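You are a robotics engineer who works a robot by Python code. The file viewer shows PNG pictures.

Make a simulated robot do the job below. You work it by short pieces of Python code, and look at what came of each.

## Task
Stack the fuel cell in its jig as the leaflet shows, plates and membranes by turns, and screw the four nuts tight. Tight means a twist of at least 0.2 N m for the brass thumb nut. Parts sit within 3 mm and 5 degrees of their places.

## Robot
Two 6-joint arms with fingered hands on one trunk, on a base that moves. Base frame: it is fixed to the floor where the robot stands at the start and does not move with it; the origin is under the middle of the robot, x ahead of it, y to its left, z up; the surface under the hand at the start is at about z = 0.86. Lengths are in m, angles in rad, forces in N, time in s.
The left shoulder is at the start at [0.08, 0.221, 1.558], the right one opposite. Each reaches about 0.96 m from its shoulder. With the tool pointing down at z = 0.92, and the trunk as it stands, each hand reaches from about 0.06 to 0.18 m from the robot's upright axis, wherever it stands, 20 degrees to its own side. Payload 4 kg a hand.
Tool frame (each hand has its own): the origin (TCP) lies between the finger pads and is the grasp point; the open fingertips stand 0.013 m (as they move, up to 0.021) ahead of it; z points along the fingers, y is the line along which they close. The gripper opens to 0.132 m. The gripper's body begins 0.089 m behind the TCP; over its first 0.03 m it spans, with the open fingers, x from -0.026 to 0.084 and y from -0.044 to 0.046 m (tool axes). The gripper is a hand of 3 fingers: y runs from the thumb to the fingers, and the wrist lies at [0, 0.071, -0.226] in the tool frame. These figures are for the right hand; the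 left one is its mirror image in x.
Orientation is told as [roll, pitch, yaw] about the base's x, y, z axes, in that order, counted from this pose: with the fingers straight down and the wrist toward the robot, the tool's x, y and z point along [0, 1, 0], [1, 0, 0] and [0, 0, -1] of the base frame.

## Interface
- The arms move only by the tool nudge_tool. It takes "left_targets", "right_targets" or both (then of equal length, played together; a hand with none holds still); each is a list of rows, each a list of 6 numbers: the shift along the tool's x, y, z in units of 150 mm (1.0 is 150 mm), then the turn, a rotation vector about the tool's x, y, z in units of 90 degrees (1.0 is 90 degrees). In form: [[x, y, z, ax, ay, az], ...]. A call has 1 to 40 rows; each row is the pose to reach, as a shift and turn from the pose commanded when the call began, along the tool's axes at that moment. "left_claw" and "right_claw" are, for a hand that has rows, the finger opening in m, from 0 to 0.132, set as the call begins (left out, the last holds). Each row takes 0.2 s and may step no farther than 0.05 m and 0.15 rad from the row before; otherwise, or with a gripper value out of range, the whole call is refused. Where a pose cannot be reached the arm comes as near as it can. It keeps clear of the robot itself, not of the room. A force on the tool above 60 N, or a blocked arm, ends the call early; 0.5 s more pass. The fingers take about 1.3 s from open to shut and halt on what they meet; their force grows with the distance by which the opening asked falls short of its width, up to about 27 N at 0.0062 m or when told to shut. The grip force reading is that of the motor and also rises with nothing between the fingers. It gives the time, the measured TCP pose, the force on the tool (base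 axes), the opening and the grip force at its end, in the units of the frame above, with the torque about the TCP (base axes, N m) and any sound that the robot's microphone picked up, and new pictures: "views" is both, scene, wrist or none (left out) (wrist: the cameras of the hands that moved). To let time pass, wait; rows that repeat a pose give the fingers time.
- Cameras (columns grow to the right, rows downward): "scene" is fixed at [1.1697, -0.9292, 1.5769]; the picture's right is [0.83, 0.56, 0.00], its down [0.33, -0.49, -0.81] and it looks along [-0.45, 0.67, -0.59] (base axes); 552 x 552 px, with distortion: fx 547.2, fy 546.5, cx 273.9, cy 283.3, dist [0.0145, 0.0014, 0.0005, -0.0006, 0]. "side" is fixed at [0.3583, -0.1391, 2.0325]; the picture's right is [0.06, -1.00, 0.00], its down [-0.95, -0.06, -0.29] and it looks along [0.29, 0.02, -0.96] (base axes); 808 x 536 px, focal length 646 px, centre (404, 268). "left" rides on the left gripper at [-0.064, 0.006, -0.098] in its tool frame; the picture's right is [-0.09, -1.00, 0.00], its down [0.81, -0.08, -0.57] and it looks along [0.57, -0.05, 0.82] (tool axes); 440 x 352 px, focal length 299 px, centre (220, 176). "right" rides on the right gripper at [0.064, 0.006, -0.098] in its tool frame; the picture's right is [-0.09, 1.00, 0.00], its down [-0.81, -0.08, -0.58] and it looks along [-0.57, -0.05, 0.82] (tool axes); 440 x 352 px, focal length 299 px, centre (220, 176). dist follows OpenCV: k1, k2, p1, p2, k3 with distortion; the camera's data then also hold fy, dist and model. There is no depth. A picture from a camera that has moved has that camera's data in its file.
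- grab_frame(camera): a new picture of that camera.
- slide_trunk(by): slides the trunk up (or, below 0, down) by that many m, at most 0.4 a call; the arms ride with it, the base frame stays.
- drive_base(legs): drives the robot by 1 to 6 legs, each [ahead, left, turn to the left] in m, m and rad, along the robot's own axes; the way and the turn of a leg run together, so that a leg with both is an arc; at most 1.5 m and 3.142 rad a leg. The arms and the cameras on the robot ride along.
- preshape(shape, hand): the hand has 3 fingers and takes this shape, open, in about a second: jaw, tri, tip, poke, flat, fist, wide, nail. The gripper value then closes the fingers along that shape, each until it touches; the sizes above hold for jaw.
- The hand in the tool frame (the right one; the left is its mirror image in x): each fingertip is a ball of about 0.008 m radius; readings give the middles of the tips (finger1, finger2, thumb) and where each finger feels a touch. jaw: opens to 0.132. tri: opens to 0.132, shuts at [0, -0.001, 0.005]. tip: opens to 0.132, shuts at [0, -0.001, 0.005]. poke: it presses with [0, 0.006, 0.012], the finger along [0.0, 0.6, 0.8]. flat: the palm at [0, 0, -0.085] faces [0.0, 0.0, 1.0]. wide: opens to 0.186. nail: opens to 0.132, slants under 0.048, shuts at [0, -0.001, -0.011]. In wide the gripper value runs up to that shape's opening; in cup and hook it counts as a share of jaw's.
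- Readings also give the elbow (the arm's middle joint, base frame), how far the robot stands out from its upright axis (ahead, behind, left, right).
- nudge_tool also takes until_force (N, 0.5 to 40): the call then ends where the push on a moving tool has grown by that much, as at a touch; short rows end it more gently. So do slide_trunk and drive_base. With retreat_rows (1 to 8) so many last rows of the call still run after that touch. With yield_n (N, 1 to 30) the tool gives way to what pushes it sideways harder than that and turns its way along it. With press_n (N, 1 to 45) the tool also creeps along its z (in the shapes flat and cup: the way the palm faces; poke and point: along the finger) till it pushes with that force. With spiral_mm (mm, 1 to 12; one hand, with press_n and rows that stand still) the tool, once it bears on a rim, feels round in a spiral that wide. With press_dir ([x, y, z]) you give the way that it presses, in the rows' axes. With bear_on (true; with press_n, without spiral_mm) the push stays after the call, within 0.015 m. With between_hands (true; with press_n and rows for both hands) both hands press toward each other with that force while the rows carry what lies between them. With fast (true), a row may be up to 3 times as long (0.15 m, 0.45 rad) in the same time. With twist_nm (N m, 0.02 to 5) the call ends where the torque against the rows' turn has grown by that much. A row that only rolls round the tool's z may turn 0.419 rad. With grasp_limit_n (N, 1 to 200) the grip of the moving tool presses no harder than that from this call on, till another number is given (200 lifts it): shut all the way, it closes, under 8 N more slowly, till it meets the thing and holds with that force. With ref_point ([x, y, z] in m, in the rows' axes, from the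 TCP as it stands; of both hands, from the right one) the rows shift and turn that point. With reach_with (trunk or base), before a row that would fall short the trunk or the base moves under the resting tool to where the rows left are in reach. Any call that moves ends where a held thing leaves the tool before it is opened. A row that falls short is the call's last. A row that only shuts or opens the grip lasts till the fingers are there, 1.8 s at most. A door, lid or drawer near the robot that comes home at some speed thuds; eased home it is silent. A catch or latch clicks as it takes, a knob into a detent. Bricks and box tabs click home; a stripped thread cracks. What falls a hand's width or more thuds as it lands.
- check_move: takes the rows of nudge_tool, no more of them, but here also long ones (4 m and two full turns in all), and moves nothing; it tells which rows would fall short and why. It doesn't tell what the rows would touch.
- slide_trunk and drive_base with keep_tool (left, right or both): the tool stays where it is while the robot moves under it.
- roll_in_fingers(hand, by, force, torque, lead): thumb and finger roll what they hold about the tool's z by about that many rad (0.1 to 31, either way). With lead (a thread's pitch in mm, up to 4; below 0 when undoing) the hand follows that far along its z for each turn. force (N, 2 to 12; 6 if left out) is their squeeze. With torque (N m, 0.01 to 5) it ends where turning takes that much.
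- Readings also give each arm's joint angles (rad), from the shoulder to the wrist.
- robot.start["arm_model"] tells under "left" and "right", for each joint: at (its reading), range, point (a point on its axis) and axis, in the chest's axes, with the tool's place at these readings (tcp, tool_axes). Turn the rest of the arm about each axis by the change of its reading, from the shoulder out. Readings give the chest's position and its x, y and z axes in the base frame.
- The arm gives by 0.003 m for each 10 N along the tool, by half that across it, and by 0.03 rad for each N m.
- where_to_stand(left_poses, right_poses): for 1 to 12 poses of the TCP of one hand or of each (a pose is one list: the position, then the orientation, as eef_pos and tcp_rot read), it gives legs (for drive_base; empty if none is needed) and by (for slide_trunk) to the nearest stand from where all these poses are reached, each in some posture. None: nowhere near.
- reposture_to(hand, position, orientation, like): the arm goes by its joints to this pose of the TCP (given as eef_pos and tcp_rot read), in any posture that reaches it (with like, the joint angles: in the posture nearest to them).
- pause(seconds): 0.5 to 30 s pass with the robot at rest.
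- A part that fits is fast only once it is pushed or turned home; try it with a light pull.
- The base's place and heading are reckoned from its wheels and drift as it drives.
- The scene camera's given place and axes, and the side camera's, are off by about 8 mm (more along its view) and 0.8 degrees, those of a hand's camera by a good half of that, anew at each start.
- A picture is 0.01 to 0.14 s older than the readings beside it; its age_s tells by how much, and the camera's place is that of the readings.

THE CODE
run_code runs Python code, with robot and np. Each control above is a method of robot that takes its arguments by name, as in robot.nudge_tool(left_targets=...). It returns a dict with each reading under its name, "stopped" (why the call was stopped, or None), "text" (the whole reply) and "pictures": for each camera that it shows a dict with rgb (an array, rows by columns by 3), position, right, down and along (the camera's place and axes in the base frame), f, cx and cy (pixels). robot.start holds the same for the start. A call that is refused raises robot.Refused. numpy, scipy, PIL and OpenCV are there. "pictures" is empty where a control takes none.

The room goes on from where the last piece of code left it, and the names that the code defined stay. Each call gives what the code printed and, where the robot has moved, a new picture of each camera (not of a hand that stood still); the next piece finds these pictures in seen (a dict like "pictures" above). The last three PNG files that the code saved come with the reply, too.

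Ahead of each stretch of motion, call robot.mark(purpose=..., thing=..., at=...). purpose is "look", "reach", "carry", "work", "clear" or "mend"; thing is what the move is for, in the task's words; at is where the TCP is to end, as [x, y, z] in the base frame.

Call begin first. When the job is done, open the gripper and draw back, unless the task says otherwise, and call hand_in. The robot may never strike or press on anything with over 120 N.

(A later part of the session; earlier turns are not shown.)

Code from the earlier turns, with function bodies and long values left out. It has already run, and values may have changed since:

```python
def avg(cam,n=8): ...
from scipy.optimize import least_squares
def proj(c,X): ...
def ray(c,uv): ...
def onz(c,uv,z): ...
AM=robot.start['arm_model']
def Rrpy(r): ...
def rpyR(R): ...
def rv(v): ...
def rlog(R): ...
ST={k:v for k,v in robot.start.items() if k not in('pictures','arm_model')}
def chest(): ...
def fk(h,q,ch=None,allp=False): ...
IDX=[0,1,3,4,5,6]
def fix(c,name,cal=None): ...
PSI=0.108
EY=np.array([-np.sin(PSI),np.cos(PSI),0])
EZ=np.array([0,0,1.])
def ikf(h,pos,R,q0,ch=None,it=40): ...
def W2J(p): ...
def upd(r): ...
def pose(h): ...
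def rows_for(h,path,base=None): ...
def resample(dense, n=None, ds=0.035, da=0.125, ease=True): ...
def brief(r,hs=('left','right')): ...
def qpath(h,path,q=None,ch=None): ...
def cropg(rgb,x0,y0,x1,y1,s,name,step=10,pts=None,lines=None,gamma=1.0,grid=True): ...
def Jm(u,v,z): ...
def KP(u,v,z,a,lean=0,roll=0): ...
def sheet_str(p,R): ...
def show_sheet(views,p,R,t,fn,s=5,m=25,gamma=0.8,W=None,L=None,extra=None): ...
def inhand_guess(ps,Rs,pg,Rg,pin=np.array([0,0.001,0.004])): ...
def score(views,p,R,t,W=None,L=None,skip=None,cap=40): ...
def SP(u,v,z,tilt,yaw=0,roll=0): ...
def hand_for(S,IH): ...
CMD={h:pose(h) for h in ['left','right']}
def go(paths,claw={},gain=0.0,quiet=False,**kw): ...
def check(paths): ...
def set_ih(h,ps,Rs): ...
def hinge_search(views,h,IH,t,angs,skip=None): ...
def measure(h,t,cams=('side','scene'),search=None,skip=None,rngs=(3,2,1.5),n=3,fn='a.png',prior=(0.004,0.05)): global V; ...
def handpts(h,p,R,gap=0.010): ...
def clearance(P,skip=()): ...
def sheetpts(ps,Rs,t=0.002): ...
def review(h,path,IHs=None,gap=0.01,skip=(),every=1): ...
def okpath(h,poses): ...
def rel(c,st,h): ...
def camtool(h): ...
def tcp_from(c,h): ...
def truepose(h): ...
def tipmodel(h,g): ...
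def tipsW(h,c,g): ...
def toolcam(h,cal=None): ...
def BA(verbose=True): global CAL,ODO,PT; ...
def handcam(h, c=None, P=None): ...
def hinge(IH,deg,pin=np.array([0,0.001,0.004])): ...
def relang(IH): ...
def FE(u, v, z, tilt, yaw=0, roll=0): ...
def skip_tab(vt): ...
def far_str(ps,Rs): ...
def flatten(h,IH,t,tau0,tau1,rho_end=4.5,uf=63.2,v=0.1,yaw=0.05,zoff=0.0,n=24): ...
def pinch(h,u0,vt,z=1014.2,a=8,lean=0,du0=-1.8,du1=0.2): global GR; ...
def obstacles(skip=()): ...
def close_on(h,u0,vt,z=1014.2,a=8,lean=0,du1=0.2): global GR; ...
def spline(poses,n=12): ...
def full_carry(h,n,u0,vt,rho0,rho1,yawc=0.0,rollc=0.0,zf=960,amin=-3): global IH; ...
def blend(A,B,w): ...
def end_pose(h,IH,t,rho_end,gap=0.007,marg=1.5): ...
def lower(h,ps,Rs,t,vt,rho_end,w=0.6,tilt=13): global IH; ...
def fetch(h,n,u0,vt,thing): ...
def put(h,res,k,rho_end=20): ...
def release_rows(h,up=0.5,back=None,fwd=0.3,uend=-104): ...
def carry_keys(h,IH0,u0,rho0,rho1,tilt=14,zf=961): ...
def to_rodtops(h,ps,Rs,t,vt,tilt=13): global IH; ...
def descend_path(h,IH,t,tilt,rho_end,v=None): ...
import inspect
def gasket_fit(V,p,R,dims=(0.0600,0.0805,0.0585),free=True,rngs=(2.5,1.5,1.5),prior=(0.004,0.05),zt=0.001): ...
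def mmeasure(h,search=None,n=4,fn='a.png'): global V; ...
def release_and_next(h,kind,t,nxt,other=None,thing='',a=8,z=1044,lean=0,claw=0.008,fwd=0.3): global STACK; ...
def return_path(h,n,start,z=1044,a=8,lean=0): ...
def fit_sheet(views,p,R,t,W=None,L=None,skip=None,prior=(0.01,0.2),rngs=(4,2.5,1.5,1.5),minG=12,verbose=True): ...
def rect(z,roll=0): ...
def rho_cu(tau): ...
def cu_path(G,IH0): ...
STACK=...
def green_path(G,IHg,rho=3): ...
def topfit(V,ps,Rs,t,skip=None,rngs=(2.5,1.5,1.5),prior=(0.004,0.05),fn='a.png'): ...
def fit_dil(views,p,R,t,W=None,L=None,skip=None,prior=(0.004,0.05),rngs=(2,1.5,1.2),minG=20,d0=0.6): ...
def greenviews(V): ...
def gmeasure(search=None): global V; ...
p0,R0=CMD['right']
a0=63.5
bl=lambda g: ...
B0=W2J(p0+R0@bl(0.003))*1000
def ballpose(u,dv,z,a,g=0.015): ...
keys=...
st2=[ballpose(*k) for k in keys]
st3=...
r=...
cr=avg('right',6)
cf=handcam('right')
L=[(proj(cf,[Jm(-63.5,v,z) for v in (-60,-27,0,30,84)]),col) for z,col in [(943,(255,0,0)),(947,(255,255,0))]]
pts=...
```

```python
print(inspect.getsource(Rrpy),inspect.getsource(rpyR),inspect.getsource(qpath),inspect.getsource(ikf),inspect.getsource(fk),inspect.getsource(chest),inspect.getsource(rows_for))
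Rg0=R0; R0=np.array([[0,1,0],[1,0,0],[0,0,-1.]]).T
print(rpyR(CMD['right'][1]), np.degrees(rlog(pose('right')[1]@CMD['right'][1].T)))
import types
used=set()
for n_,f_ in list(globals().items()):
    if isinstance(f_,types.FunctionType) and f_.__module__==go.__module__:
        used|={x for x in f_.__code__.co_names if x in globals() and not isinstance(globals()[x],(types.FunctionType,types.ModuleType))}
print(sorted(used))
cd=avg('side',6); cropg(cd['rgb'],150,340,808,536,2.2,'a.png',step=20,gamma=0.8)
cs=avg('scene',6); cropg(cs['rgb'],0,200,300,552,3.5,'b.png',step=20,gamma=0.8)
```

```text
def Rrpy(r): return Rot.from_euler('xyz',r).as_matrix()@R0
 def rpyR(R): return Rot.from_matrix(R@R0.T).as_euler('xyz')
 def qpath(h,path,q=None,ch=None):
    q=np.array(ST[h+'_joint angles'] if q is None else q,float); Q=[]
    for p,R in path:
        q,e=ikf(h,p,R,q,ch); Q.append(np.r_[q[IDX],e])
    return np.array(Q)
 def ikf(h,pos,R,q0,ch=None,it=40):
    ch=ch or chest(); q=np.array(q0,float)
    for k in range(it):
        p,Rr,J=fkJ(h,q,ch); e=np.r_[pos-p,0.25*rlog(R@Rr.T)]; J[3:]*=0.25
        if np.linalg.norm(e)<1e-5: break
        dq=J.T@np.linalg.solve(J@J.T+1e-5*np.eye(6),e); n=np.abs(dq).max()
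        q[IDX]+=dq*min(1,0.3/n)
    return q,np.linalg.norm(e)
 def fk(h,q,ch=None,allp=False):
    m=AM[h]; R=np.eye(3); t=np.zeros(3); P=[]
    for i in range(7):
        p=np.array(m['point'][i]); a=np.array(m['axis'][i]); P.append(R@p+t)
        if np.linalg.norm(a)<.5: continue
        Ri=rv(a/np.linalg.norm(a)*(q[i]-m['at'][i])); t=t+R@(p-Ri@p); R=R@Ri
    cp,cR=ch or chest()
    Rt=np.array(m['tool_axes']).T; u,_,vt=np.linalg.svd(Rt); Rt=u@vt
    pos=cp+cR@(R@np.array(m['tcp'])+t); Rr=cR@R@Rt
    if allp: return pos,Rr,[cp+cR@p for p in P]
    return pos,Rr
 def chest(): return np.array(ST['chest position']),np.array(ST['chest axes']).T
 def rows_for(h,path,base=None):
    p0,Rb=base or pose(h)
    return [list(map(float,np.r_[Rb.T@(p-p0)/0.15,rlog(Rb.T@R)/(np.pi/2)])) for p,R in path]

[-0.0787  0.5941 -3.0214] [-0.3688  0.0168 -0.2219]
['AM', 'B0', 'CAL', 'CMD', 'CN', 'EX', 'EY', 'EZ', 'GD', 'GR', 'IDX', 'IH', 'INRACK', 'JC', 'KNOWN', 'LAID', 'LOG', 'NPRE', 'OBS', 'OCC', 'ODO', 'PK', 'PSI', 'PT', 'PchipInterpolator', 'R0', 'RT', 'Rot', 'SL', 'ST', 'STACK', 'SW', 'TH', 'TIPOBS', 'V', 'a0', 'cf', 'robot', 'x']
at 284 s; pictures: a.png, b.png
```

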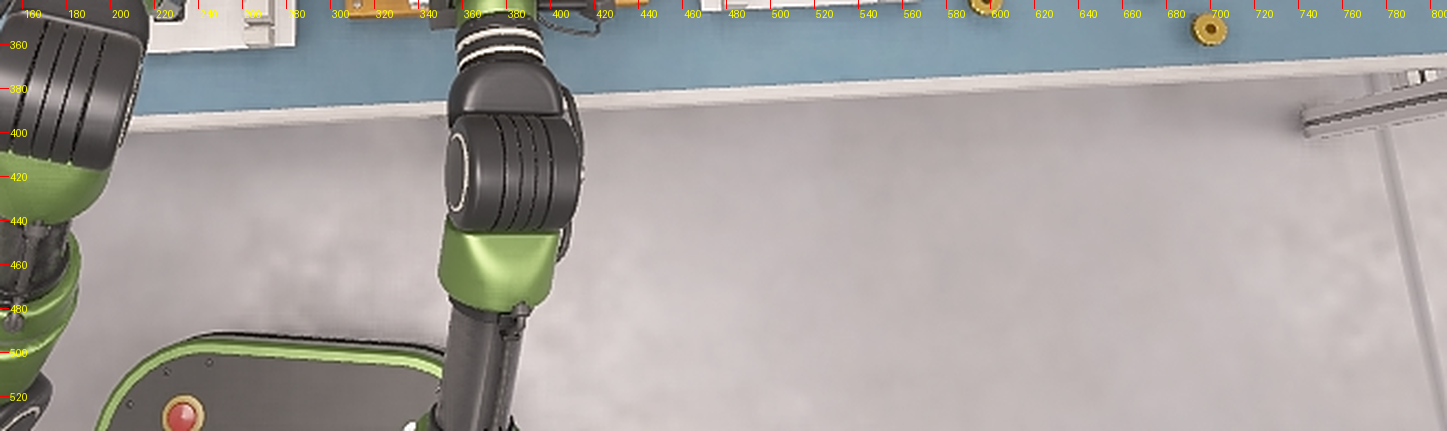

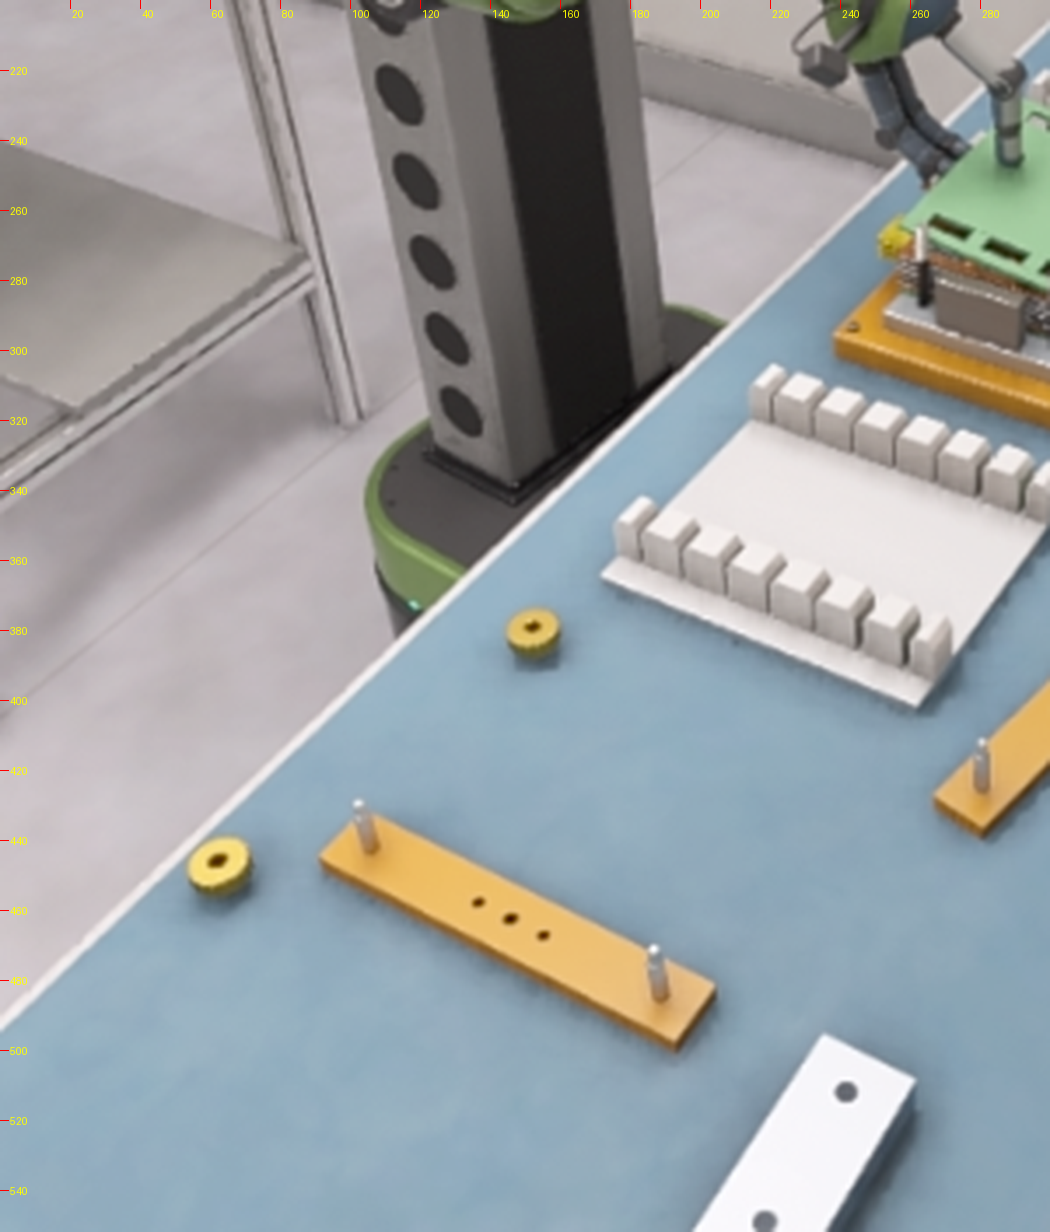

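```python
def ballpose(u,dv,z,a,g=0.015):
    R=rv(EY*np.radians(a0-a))@Rg0; return Jm(u,B0[1]+dv,z)-R@bl(g),R
sf=fix(cd,'side'); sc=fix(cs,'scene')
for nm,q,z in [('leg mid a',(373,422),0),('leg mid b',(382,418),0),('leg right',(744,403),0),('leg right2',(743,390),0),('base front',(245,492),0.25),('base front',(345,497),0.25),('base front',(245,492),0.3),('base left',(192,535),0.25),('edge',(300,393),0.865),('edge',(700,370),0.865)]:
    print(nm,np.round(onz(sf,q,z),3))
for nm,q,z in [('base rear right',(104,345),0.25),('col fr',(147,340),0.27),('col rr',(122,329),0.27),('col fl',(192,305),0.27),('cart leg',(99,322),0)]: print(nm,np.round(onz(sc,q,z),3))
for h in ('left','right'):
    _,_,Pj=fk(h,ST[h+'_joint angles'],allp=True); print(h,np.round(Pj,3).tolist()); 
print(np.linalg.norm(Pj[3]-Pj[1]),np.linalg.norm(Pj[5]-Pj[3]))
```

```text
leg mid a [ 0.49  -0.041  0.   ]
leg mid b [ 0.504 -0.067  0.   ]
leg right [ 0.618 -1.182  0.   ]
leg right2 [ 0.658 -1.182  0.   ]
base front [0.277 0.266 0.25 ]
base front [0.28  0.005 0.25 ]
base front [0.279 0.255 0.3  ]
base left [0.165 0.388 0.25 ]
edge [0.479 0.05  0.865]
edge [ 0.564 -0.666  0.865]
base rear right [-0.156 -0.063  0.25 ]
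col fr [-0.029  0.028  0.27 ]
col rr [-0.148  0.02   0.27 ]
col fl [-0.031  0.273  0.27 ]
cart leg [-0.54  0.19  0.  ]
left [[0.108, 0.369, 1.442], [0.108, 0.369, 1.339], [0.144, 0.343, 1.235], [0.255, 0.263, 1.008], [0.33, 0.208, 1.077], [0.436, 0.13, 1.269], [0.494, 0.136, 1.229]]
right [[0.108, -0.073, 1.442], [0.108, -0.073, 1.338], [0.097, -0.071, 1.226], [0.107, -0.072, 0.961], [0.221, -0.085, 0.982], [0.422, -0.109, 1.095], [0.489, -0.097, 1.076]]
0.37689191085106644 0.3440436275669302
at 284 s; pictures: none, as the robot has not moved
```

```python
def chest_at(x,y,th=0,z=1.338): 
    Rz=rv(EZ*th); return np.array([x,y,z])+Rz@np.array([0.004,-0.003,0]),Rz
def Rdown(az,a=0): return rv(EZ*np.radians(az))@rv(np.array([0,1.,0])*-np.radians(a))@Rrpy([0,0,np.pi])
RG={h:np.array(AM[h]['range'])[IDX] for h in ('left','right')}
def seed(h,p,ch):
    sh=ch[0]+ch[1]@np.array([0.073,0.221 if h=='left' else -0.221,0]); d=ch[1].T@(p-sh); az=np.arctan2(d[1],d[0]); q=np.zeros(7)
    q[IDX]=[-az,0.5,1.8,0.4,-1.5,2.7] if h=='right' else [az,0.5,1.8,-0.4,-1.5,-2.7]
    return q,np.degrees(az+np.arctan2(ch[1][1,0],ch[1][0,0]))
def scan(h,p,ch,diffs=range(10,181,10)):
    q,az=seed(h,p,ch); out=[]
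    for d in diffs:
        q,e=ikf(h,p,Rdown(az+d),q,ch,it=80); m=np.minimum(q[IDX]-RG[h][:,0],RG[h][:,1]-q[IDX]); out.append('%d:%s'%(az+d,'X' if e>1e-3 else '%.2f(%d)'%(m.min(),m.argmin())))
    return 'az %.0f | '%az+' '.join(out)
NUT={1:np.array([0.607,-0.481,0.878]),2:np.array([0.757,0.380,0.878]),3:np.array([0.593,-0.664,0.878]),4:np.array([1.158,-0.354,0.878])}
ROD={'NR':(-45,-90),'FR':(45,-90),'NL':(-45,90),'FL':(45,90)}
for zc in (1.338,1.42):
    ch=chest_at(0.17,-0.10,0,zc); print('chest z',zc)
    for h,nm,p in [('left','plate',np.array([0.8696,-0.058,0.90])),('left','jig',Jm(0,0,1000)),('left','nut2',NUT[2]),('left','FL',Jm(45,90,960)),('left','NL',Jm(-45,90,960)),('right','nut1',NUT[1]),('right','nut3',NUT[3]),('right','NR',Jm(-45,-90,960)),('right','NL',Jm(-45,90,960)),('right','FR',Jm(45,-90,960))]:
        print(h,nm,scan(h,p,ch,range(10,141,15)))
```

```text
chest z 1.338
left plate az -16 | -5:0.06(5) 9:0.34(5) 24:0.61(5) 39:0.54(4) 54:0.42(4) 69:0.30(4) 84:0.19(4) 99:0.12(4) 114:X
left jig az -25 | -14:-0.00(5) 0:0.19(5) 15:0.14(4) 30:0.05(4) 45:-0.06(4) 60:-0.18(4) 75:-0.31(4) 90:-0.44(4) 105:-0.58(4)
left nut2 az 27 | 37:0.05(5) 52:0.32(5) 67:0.58(4) 82:0.46(4) 97:0.33(4) 112:0.19(4) 127:0.06(4) 142:-0.07(4) 157:-0.18(4)
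left FL az -12 | -1:0.01(5) 13:0.23(5) 28:0.25(4) 43:0.15(4) 58:0.03(4) 73:-0.11(4) 88:-0.24(4) 103:-0.38(4) 118:-0.52(4)
left NL az -16 | -6:0.01(5) 8:0.21(2) 23:0.18(4) 38:0.07(4) 53:-0.05(4) 68:-0.18(4) 83:-0.32(4) 98:-0.46(4) 113:-0.60(4)
right nut1 az -24 | -13:0.05(5) 1:0.31(5) 16:0.42(4) 31:0.29(4) 46:0.14(4) 61:-0.01(4) 76:-0.16(4) 91:-0.31(4) 106:-0.44(4)
right nut3 az -44 | -34:0.05(5) -19:0.31(5) -4:0.47(4) 10:0.35(4) 25:0.22(4) 40:0.07(4) 55:-0.07(4) 70:-0.21(4) 85:-0.35(4)
right NR az 23 | 32:0.01(5) 47:0.22(5) 62:0.21(4) 77:0.10(4) 92:-0.02(4) 107:-0.15(4) 122:-0.29(4) 137:-0.43(4) 152:-0.57(4)
right NL az 43 | 53:0.01(5) 68:0.23(5) 83:0.29(4) 98:0.19(4) 113:0.07(4) 128:-0.06(4) 143:-0.20(4) 158:-0.34(4) 173:-0.48(4)
right FR az 20 | 29:0.01(5) 44:0.24(5) 59:0.29(4) 74:0.19(4) 89:0.07(4) 104:-0.06(4) 119:-0.20(4) 134:-0.34(4) 149:-0.47(4)
chest z 1.42
left plate az -16 | -5:0.09(5) 9:0.42(5) 24:0.73(5) 39:0.73(4) 54:0.61(4) 69:0.51(4) 84:X 99:X 114:X
left jig az -25 | -14:0.03(5) 0:0.27(5) 15:0.35(4) 30:0.24(4) 45:0.11(4) 60:-0.03(4) 75:-0.18(4) 90:-0.32(4) 105:-0.46(4)
left nut2 az 27 | 37:0.08(5) 52:0.40(5) 67:0.69(5) 82:0.64(4) 97:0.50(4) 112:0.37(4) 127:0.24(4) 142:0.13(4) 157:0.04(4)
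left FL az -12 | -1:0.04(5) 13:0.31(5) 28:0.45(4) 43:0.33(4) 58:0.19(4) 73:0.05(4) 88:-0.10(4) 103:-0.24(4) 118:-0.38(4)
left NL az -16 | -6:0.05(5) 8:0.31(5) 23:0.38(2) 38:0.28(4) 53:0.13(4) 68:-0.02(4) 83:-0.17(4) 98:-0.32(4) 113:-0.46(4)
right nut1 az -24 | -13:0.08(5) 1:0.40(5) 16:0.61(2) 31:0.49(4) 46:0.33(4) 61:0.16(4) 76:0.01(4) 91:-0.14(4) 106:-0.26(4)
right nut3 az -44 | -34:0.08(5) -19:0.39(5) -4:0.67(5) 10:0.54(4) 25:0.39(4) 40:0.24(4) 55:0.09(4) 70:-0.04(4) 85:-0.16(4)
right NR az 23 | 32:0.04(5) 47:0.30(5) 62:0.43(4) 77:0.30(4) 92:0.16(4) 107:0.01(4) 122:-0.14(4) 137:-0.29(4) 152:-0.42(4)
right NL az 43 | 53:0.04(5) 68:0.30(5) 83:0.49(4) 98:0.37(4) 113:0.23(4) 128:0.09(4) 143:-0.06(4) 158:-0.20(4) 173:-0.33(4)
right FR az 20 | 29:0.04(5) 44:0.31(5) 59:0.49(4) 74:0.37(4) 89:0.23(4) 104:0.09(4) 119:-0.06(4) 134:-0.19(4) 149:-0.32(4)
at 284 s; pictures: none, as the robot has not moved
```

```python
K=[st3[-1],ballpose(B0[0]-42,-6,958,30),KP(-140,-60,1005,27),(np.array([0.475,-0.225,1.02]),Rdown(14,18))]
ret=resample(spline(K),ds=0.035,da=0.12)
review('right',st3+ret,gap=0.015,every=2)
if check({'right':st3+ret}):
    robot.mark(purpose="clear",thing="top green sheet",at=list(map(float,ret[-1][0])))
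    r=go({'right':st3+ret}); STACK+=4.0
    V=[(c,avg(c,5)) for c in ('side','scene')]
    ps,Rs=fit_dil(greenviews(V),*SP(0,0,STACK-2,0,0.5),0.004,d0=0.2,rngs=(3,2,1.5,1.2)); show_sheet(V,ps,Rs,0.004,'a.png')
```

```text
0 [-55.   6. 948.] [ 0.12 -0.08  2.18  0.37 -0.89  2.88] marg 0.13 j5  hand (0.2, 'laidtab_c') 
2 [-64.   6. 947.] [ 0.12 -0.07  2.19  0.34 -0.96  2.9 ] marg 0.10 j5  hand (0.2, 'laidtab_c') 
4 [-77.   6. 949.] [ 0.13 -0.11  2.23  0.36 -0.95  2.89] marg 0.12 j5  hand (2.0, 'laidtab_c') 
6 [-97.  -7. 977.] [ 0.18 -0.11  2.33  0.39 -1.05  2.88] marg 0.12 j5  hand (30.9, 'pinN') 
8 [-136.  -55. 1003.] [ 0.32 -0.11  2.44  0.42 -1.23  2.82] marg 0.12 j2  hand (71.7, 'pinN') 
10 [-178. -105. 1017.] [ 0.55 -0.02  2.46  0.61 -1.49  2.7 ] marg 0.10 j2  hand (118.6, 'laidtab_m') 
12 [-201. -133. 1020.] [ 0.67  0.05  2.43  0.74 -1.67  2.63] marg 0.14 j2  hand (143.5, 'laidtab_m') 
every row is in reach
t 287.4 stopped: None
  right J [-199.7 -134.1 1018.3] err [ 1.5 -0.7 -1.7] [-0.22  0.04 -0.34] F [0.0, 0.8, 0.7] M [0.03, 0.02, 0.01] gap 0.0152 grip 0.0 q [ 0.68  0.04  2.44  0.74 -1.67  2.63]
   side [(0, 40, 0.03), (1, 40, 0.3), (2, 38, -0.13), (3, 40, -0.26)]
   scene [(0, 30, 0.17), (1, 36, -0.24), (2, 40, -0.15), (3, 36, 0.24)]
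dil [-0.11 -0.07] centre [  0.8   0.9 928.4] yaw 0.33 tilt 1.17 roll -0.06 [ 64.8   1.3 927. ]
at 287 s; pictures: scene, right, side, a.png
```

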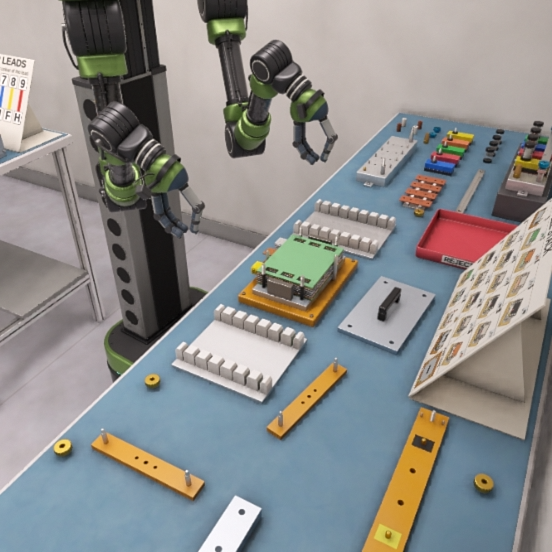

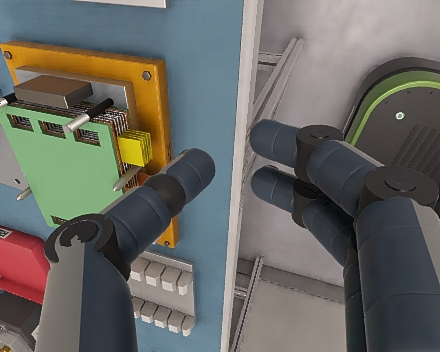

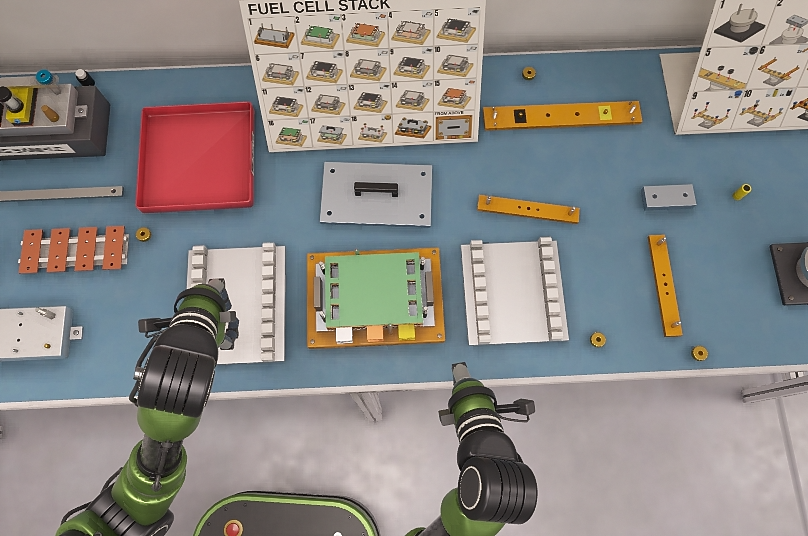

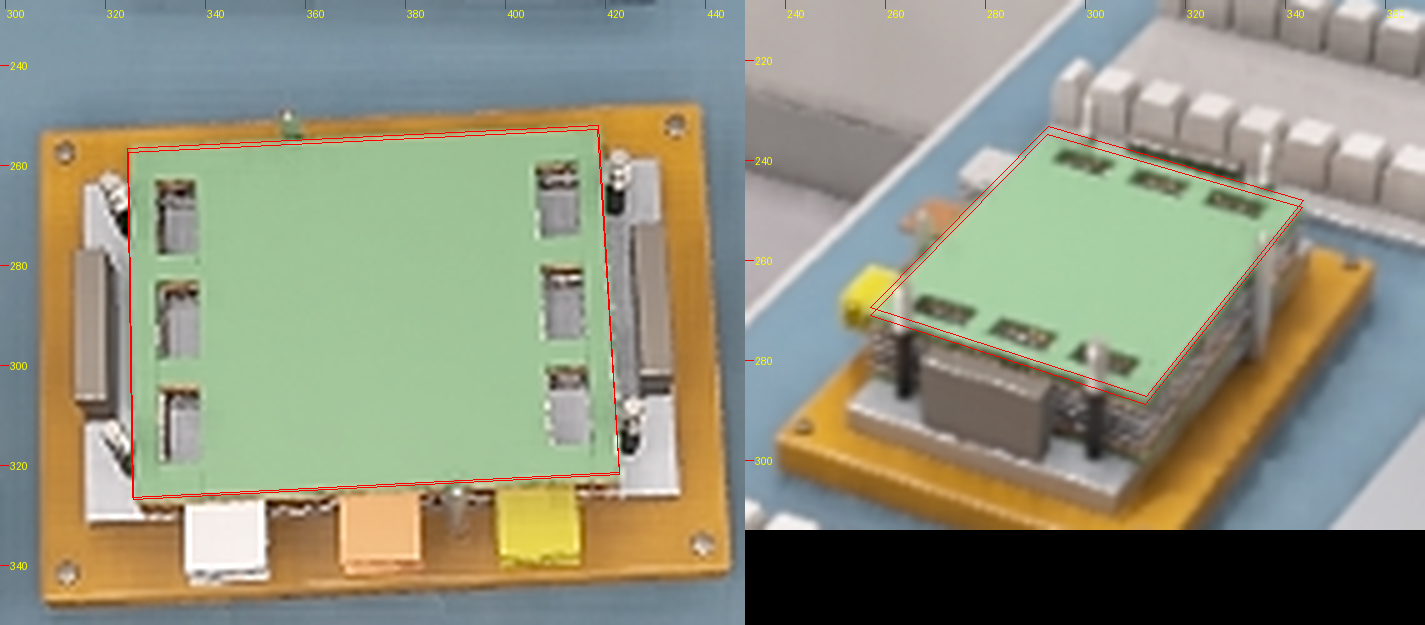

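```python
cd=avg('side',12); cs=avg('scene',12); cl=avg('left',6)
EPV0=[('side',cd),('scene',cs)]
cropg(cd['rgb'],310,150,442,238,9,'a.png',step=5)
cropg(cs['rgb'],330,270,442,360,10,'b.png',step=5)
cropg(cl['rgb'],270,130,420,280,6,'c.png')
print({k:np.round(W2J(np.array(v))*1000,1) for k,v in PT.items()})
```

```text
{'boltNL': array([-79.7, 114.8, 883.1]), 'boltFL': array([ 79.6, 114.8, 883.1]), 'boltFR': array([  79.8, -114.3,  883. ]), 'boltNR': array([ -79.8, -114.6,  883.1]), 'rodNLb': array([-44.8,  89.3, 895.9]), 'rodFRb': array([ 45.8, -89. , 895.4]), 'rodNLt': array([-45. ,  89.8, 952.3]), 'rodFLt': array([ 44.9,  89.7, 952.3]), 'rodFRt': array([ 45.3, -90.3, 952.2]), 'pinFt': array([ 68.8,  27.9, 945.7]), 'pinNt': array([-68.9, -26.7, 944.9]), 'bpFR': array([  63.5, -106.3,  893.7]), 'bpFL': array([ 63. , 106.1, 893.7]), 'bpNR': array([ -63.2, -106.5,  893.7]), 'ehFL': array([260.3,  75. , 873.5]), 'ehFR': array([ 246. , -103. ,  873.5]), 'ehNL': array([171.2,  82.4, 873.5]), 'ehNR': array([156.4, -95.6, 873.5]), 'cu2topR': array([ 94.7, 174.3, 998. ]), 'cu2topL': array([ 93.7, 343.3, 997.9]), 'cu2botR': array([ 94.4, 175.4, 871.6]), 'cu1topR': array([ 67.6, 174.3, 997.9]), 'cu1botR': array([ 67.6, 175.2, 871.3]), 'p1topR': array([-93.5, 175.2, 998. ]), 'p1topL': array([-94.5, 343.5, 997.9]), 'p1tabL': array([ -93.9,  329.1, 1019.6]), 'p1tabR': array([ -94.6,  300. , 1022.1]), 'rackLNR': array([-109.2,  167.5,  869.7]), 'rackLFR': array([108.9, 167.3, 869.6]), 'nut1': array([ -97.5, -402.1,  875.7]), 'nut2': array([143.7, 437.3, 875.7]), 'm1topR': array([ -81.4, -342.7,  997.8]), 'g2topR': array([  81. , -342.7,  998. ]), 'g1topR': array([  54.3, -342.8,  998. ]), 'rodNRt': array([-45.6, -89.2, 952.4]), 'nut3': array([-131.5, -582.3,  875.7]), 'nut4': array([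 463.7, -334.3,  875.7]), 'rackRNR': array([ -94.9, -350.1,  869.6]), 'bar1': array([ 163.9, -302.9,  872. ]), 'fixcorner': array([-85. , 559.5, 890.8]), 'fixtabF': array([-28. , 541.2, 861.5]), 'fixtabN': array([-51.7, 536.9, 867.8]), 'knob': array([-67.4, 579.2, 901.9]), 'strip4': array([ 85.4, 644.8, 877.2]), 'strip3': array([ 85.3, 593.1, 877.3]), 'strip1': array([ 85.1, 490.1, 877.2]), 'Lt': array([-114.8,  484.4,  938.1]), 'Lf1': array([ 32.4, 457.2, 936.9]), 'Rt': array([-150. , -133.5,  939.1]), 'bpNL': array([-62.8, 106. , 893.6]), 'Rf1b': array([  18.9, -413.6, 1289. ]), 'Rf2b': array([  18.6, -390.4, 1288.8]), 'Rtb': array([  50.5, -401.6, 1290.4]), 'g2topL': array([  81.8, -174. ,  997.9]), 'g1topL': array([  54.4, -174.2,  997.9]), 'Rf1c': array([  63.7, -269.3, 1070.6]), 'Rf2c': array([  63.2, -245.8, 1071. ]), 'Rtc': array([  95.7, -257.3, 1071.8]), 'Lf2c': array([  76.6,  245.7, 1097.4]), 'Ltc': array([ 107.1,  257.6, 1098.7]), 'cu2tabL': array([  94.6,  273.1, 1021.8]), 'cu2tabR': array([  94.8,  245.3, 1021.8]), 'cu2rootL': array([ 94.8, 272.9, 998. ]), 'cu1tabL': array([  67.7,  273.2, 1021.8]), 'cu1rootL': array([ 67.7, 273. , 997.9]), 'm1tabR': array([ -82.6, -327.3, 1021.8]), 'm1tabL': array([ -82.1, -300.1, 1021.7]), 'm2tabR': array([ -50.2, -328.2, 1021.8]), 'm3tabL': array([ -23.3, -300.5, 1021.8])}
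at 287 s; pictures: a.png, b.png, c.png
```

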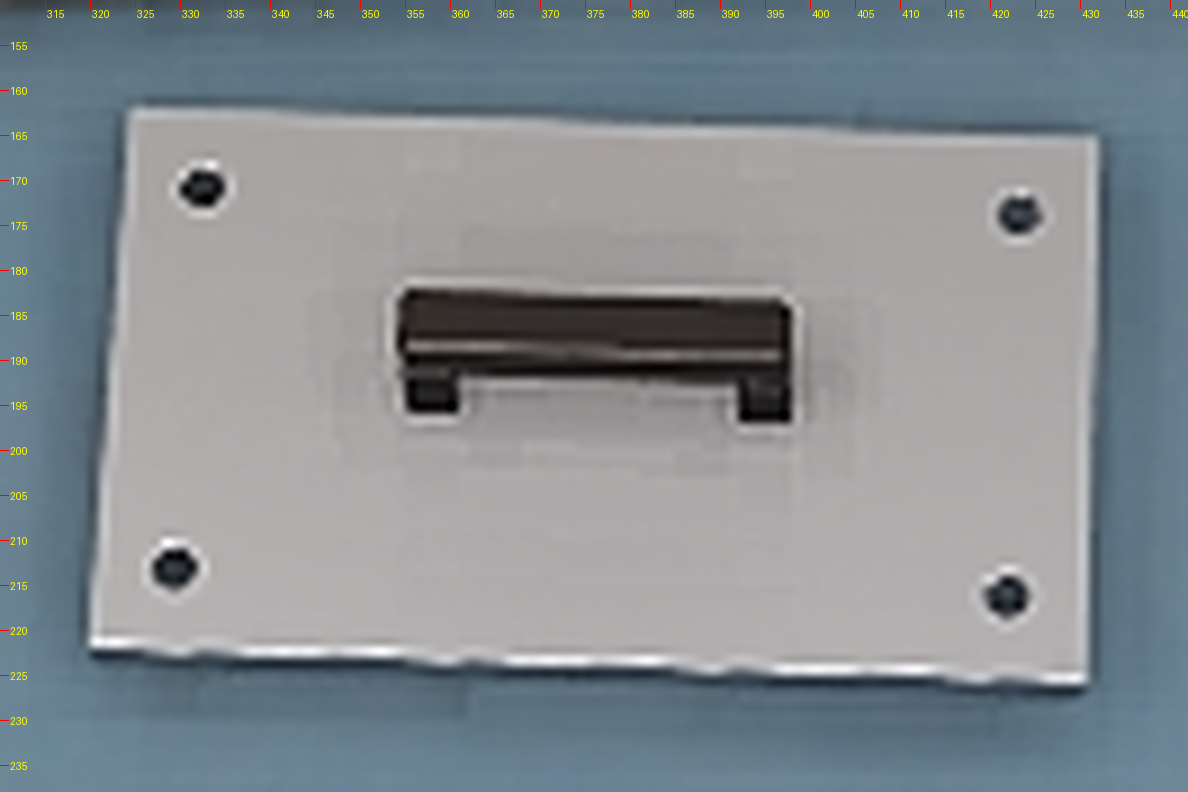

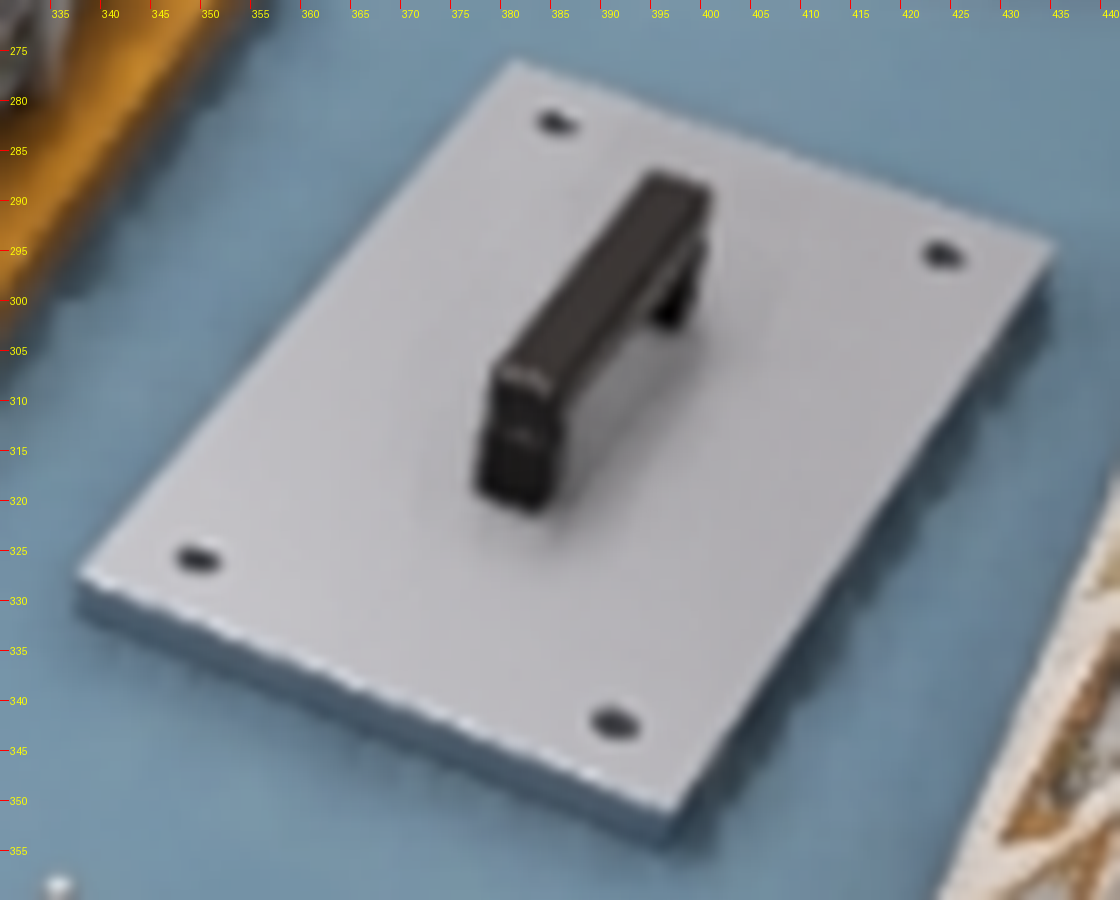

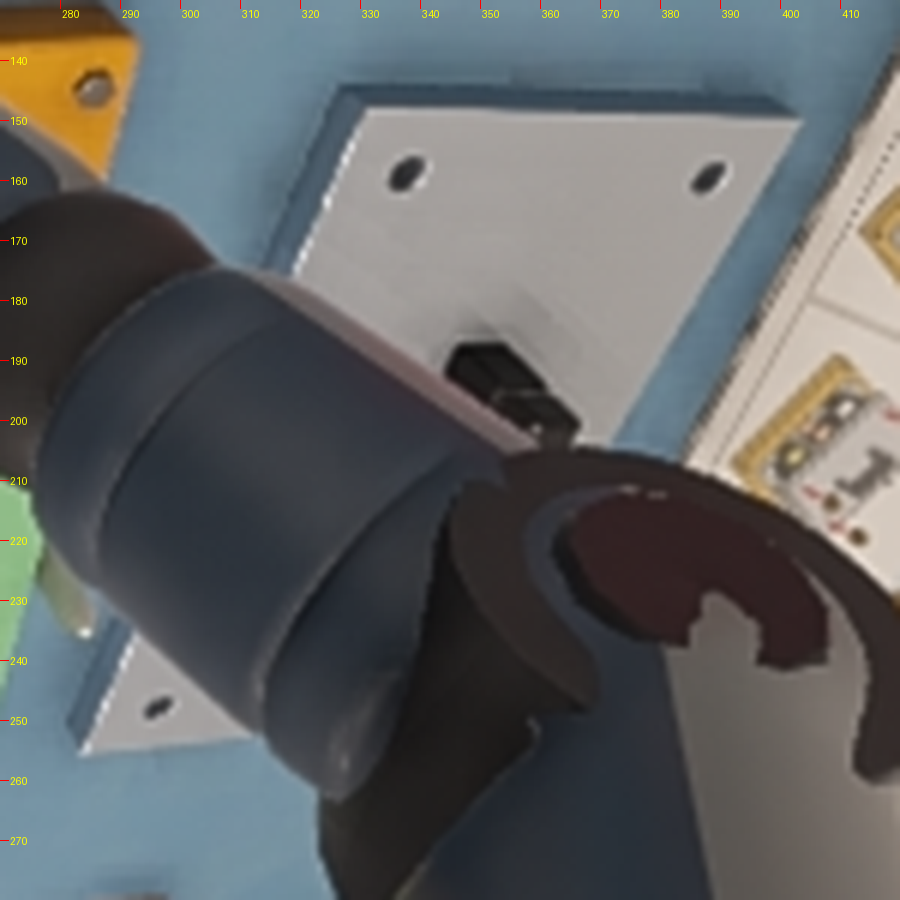

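```python
sf=fix(cd,'side'); sc=fix(cs,'scene')
def tri2(obs):
    A=np.zeros((3,3));b=np.zeros(3)
    for c,q in obs:
        o,d=ray(c,q); d=d/np.linalg.norm(d); M=np.eye(3)-np.outer(d,d); A+=M; b+=M@o
    X=np.linalg.solve(A,b); return X,[np.round(proj(c,X)[0]-q,2).tolist() for c,q in obs]
HP={}
for nm,a_,b_ in [('FL',(354.3,182.0),(401.3,289)),('FR',(397.9,183.2),(385.5,308.8)),('NL',(354.3,188.3),(395.0,286.8)),('NR',(397.8,189.5),(379.2,306.6)),('postNR',(397.8,196.8),(377.3,319)),('cFL',(324,161.9),(435.5,294.5)),('cFR',(432.3,165.1),(397.2,351.3)),('cNR',(430.9,225.3),(337.6,327.2)),('cNL',(319.6,221.2),(381.2,275.8))]:
    X,e=tri2([(sf,a_),(sc,b_)]); HP[nm]=X; print(nm,(W2J(X)*1000).round(1),e)
# heights down the near right corner of the handle
X=HP['NR']
for dz in (0,10,12,14,30,34): print(dz,proj(sf,X-EZ*dz/1000).round(1),proj(sc,X-EZ*dz/1000).round(1))
X=HP['cFR']
for dz in (0,8,10,12): print(dz,proj(sc,X-EZ*dz/1000).round(1))
def blob(c,q,r=4.0,dark=True):
    im=c['fl'].mean(2); q=np.array(q,float)
    for it in range(4):
        x0,y0=int(q[0])-7,int(q[1])-7; yy,xx=np.mgrid[y0:y0+15,x0:x0+15]; P=im[y0:y0+15,x0:x0+15]; d=np.hypot(xx+0.5-q[0],yy+0.5-q[1])
        bg=np.median(P[(d>r)&(d<r+2)]); mn=P[d<r].min(); w=np.clip((bg-P)/(bg-mn)-0.2,0,0.45)*(d<r)
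        q=np.array([((xx+0.5)*w).sum(),((yy+0.5)*w).sum()])/w.sum()
    return q,bg-mn,2*np.sqrt(((bg-P)/(bg-mn)>0.45)[d<r].sum()/np.pi)
HOLES=np.array([(45,90,0),(45,-90,0),(-45,90,0),(-45,-90,0)])/1000
def holefit(V,p,R,use=None,prior=(0.004,0.05),extra=None,verbose=True):
    obs=[]
    for name,c in V:
        cf=fix(c,name) if name in('side','scene') else c['cf']
        for i,X in enumerate(HOLES):
            if use is not None and (name,i) not in use: continue
            q,con,dia=blob(c,proj(cf,p+R@X)[0]); 
            if con>40: obs.append((name,cf,i,q,dia))
    def f(x): return np.r_[np.concatenate([proj(cf,p+x[:3]+rv(x[3:])@R@HOLES[i])[0]-q for _,cf,i,q,_ in obs])/0.15,x[:3]/prior[0],x[3:]/prior[1]]
    s=least_squares(f,np.zeros(6),loss='soft_l1',x_scale=[.001]*3+[.01]*3); e=f(s.x)[:-6].reshape(-1,2)*0.15
    if verbose: print([(o[0],o[2],np.round(x,2).tolist(),round(o[4],1)) for o,x in zip(obs,e)])
    return p+s.x[:3],rv(s.x[3:])@R
EP=holefit(EPV0,*SP(208.5,-10.3,873.5,0,-4.7)); print(sheet_str(*EP),EP[0])
```

```text
FL [219.2  30.4 905.3] [[0.12, 0.22], [0.22, -0.07]]
FR [212.2 -52.1 907.5] [[0.03, 0.05], [0.05, -0.02]]
NL [205.5  30.6 906.2] [[0.18, 0.3], [0.3, -0.1]]
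NR [199.  -51.5 907.7] [[0.07, 0.12], [0.13, -0.04]]
postNR [198.5 -51.1 874.9] [[0.01, 0.02], [0.02, -0.01]]
cFL [280.7  91.4 872.3] [[0.09, 0.16], [0.16, -0.06]]
cFR [ 263.7 -122.1  873.1] [[0.07, 0.11], [0.13, -0.04]]
cNR [ 137.  -111.9  873.9] [[0.03, 0.04], [0.04, -0.01]]
cNL [154.6 100.7 874. ] [[0.15, 0.25], [0.24, -0.08]]
0 [[397.9 189.6]] [[379.3 306.6]]
10 [[397.9 191.8]] [[378.8 310.5]]
12 [[397.9 192.2]] [[378.7 311.2]]
14 [[397.9 192.6]] [[378.5 312. ]]
30 [[398. 196.]] [[377.6 318.1]]
34 [[398.  196.8]] [[377.4 319.6]]
0 [[397.3 351.3]]
8 [[396.8 354.3]]
10 [[396.6 355.1]]
12 [[396.5 355.9]]
[('side', 0, [-0.4, 0.03], np.float64(4.5)), ('side', 1, [0.21, -0.23], np.float64(4.4)), ('side', 2, [-0.41, 0.32], np.float64(4.7)), ('side', 3, [0.39, 0.03], np.float64(4.4)), ('scene', 0, [0.23, 0.05], np.float64(3.4)), ('scene', 1, [-0.0, 0.06], np.float64(4.1)), ('scene', 2, [0.09, -0.06], np.float64(2.5)), ('scene', 3, [-0.24, -0.0], np.float64(3.2))]
centre [208.5 -10.3 872.7] yaw -4.62 tilt 0.12 roll -0.27 [ 0.8692 -0.0587  0.8727]
at 287 s; pictures: none, as the robot has not moved
```

```python
HOLES=np.array([(45,89.5,0),(45,-89.5,0),(-45,89.5,0),(-45,-89.5,0)])/1000
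robot.mark(purpose="reach",thing="end plate's handle",at=[0.8692,-0.0587,0.9047])
r=upd(robot.slide_trunk(by=0.10)); print(r['stopped'],r['chest position'])
r=upd(robot.drive_base(legs=[[0.134,-0.249,0.0]])); brief(r); print(r['robot x, y, heading'],r['chest position'],r['chest axes'])
CMD={h:pose(h) for h in ('left','right')}
```

```text
None [0.0342, 0.1485, 1.4382]
t 292.2 stopped: None
  left pos [ 0.7043 -0.1017  1.1686] J [  39.9  -35.4 1168.6] z-axis [ 0.259  0.032 -0.965] F [-0.4, -0.3, -1.2] M [-0.01, 0.02, 0.02] gap 0.0097 grip 0.0 q [-0.628, 0.4, 0.0, 2.14, -0.59, -1.695, -2.747]
  right pos [ 0.6134 -0.4723  1.121 ] J [ -90.2 -394.2 1121. ] z-axis [ 0.3    0.068 -0.951] F [0.4, 0.3, 0.3] M [0.02, -0.02, 0.03] gap 0.0152 grip 0.1 q [0.675, 0.045, 0.0, 2.442, 0.738, -1.674, 2.63]
[0.1657, -0.0971, 0.006] [0.1689, -0.1006, 1.4382] [[1.0, 0.0057, -0.0015], [-0.0057, 1.0, 0.0005], [0.0015, -0.0005, 1.0]]
at 292 s; pictures: scene, right, left, side
```

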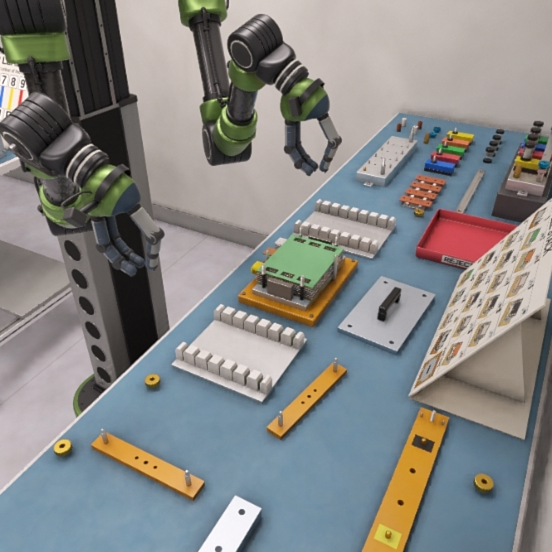

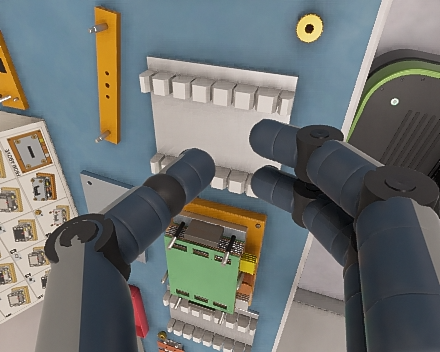

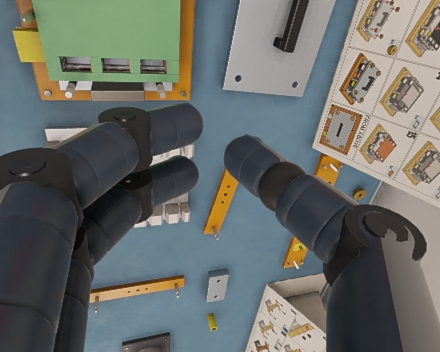

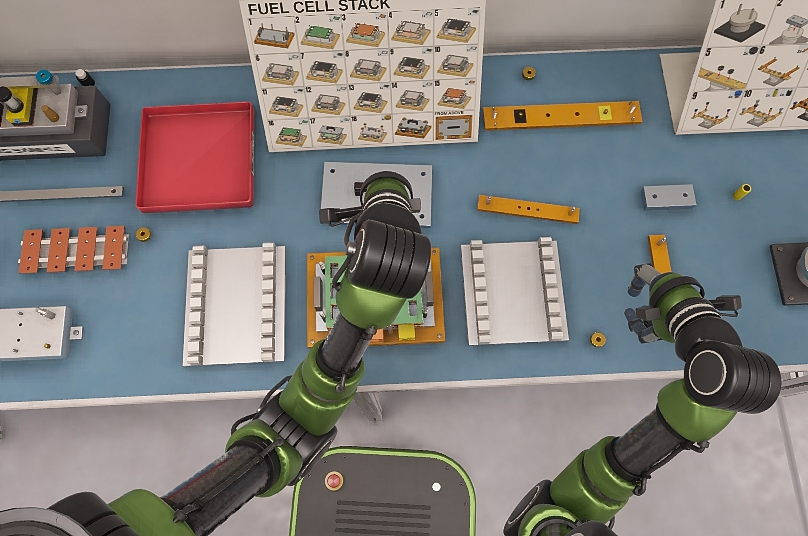

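```python
AZP=np.degrees(PSI)-4.62
HC=Jm(208.7,-10.5,0)
hov=(np.r_[HC[:2],0.945],Rdown(AZP,0))
K=[CMD['left'],(np.array([0.81,-0.072,1.07]),Rdown(AZP+1.5,5)),(np.r_[HC[:2]-[0.004,0.001],0.975],Rdown(AZP,0.5)),hov]
path=resample(spline(K),ds=0.04)
print(qpath('left',path+[(np.r_[HC[:2],0.904],Rdown(AZP,0))])[::2].round(2))
if check({'left':path}):
    r=go({'left':path+[path[-1]]},claw={'left':0.034})
    cl=avg('left',6); cf=handcam('left')
    top=[EP[0]+EP[1]@np.array(x)/1000 for x in [(7,41,34),(7,-41,34),(-7,-41,34),(-7,41,34),(7,41,34)]]
    out=[EP[0]+EP[1]@np.array(x)/1000 for x in [(63.5,106.7,0.6),(63.5,-106.7,0.6),(-63.5,-106.7,0.6),(-63.5,106.7,0.6)]]
    cropg(cl['rgb'],80,0,380,300,4,'a.png',lines=[proj(cf,top),proj(cf,out)],pts=proj(cf,EP[0]+HOLES[[1,3]]@EP[1].T+EZ*0.0006),gamma=0.7)
```

```text
[[-0.59  0.41  2.09 -0.55 -1.67 -2.75  0.  ]
 [-0.48  0.45  1.91 -0.41 -1.58 -2.76  0.  ]
 [-0.4   0.49  1.68 -0.31 -1.45 -2.77  0.  ]
 [-0.35  0.55  1.42 -0.26 -1.28 -2.78  0.  ]
 [-0.32  0.59  1.19 -0.24 -1.12 -2.77  0.  ]
 [-0.32  0.59  1.03 -0.26 -0.97 -2.72  0.  ]]
every row is in reach
t 294.6 stopped: None
  left J [208.4 -13.  943.8] err [-0.3 -2.5 -1.2] [-0.12 -0.11  0.16] F [0.6, 0.0, -0.1] M [0.01, 0.0, -0.01] gap 0.0348 grip 0.1 q [-0.33  0.58  1.18 -0.25 -1.1  -2.75]
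at 295 s; pictures: scene, left, side, a.png
```

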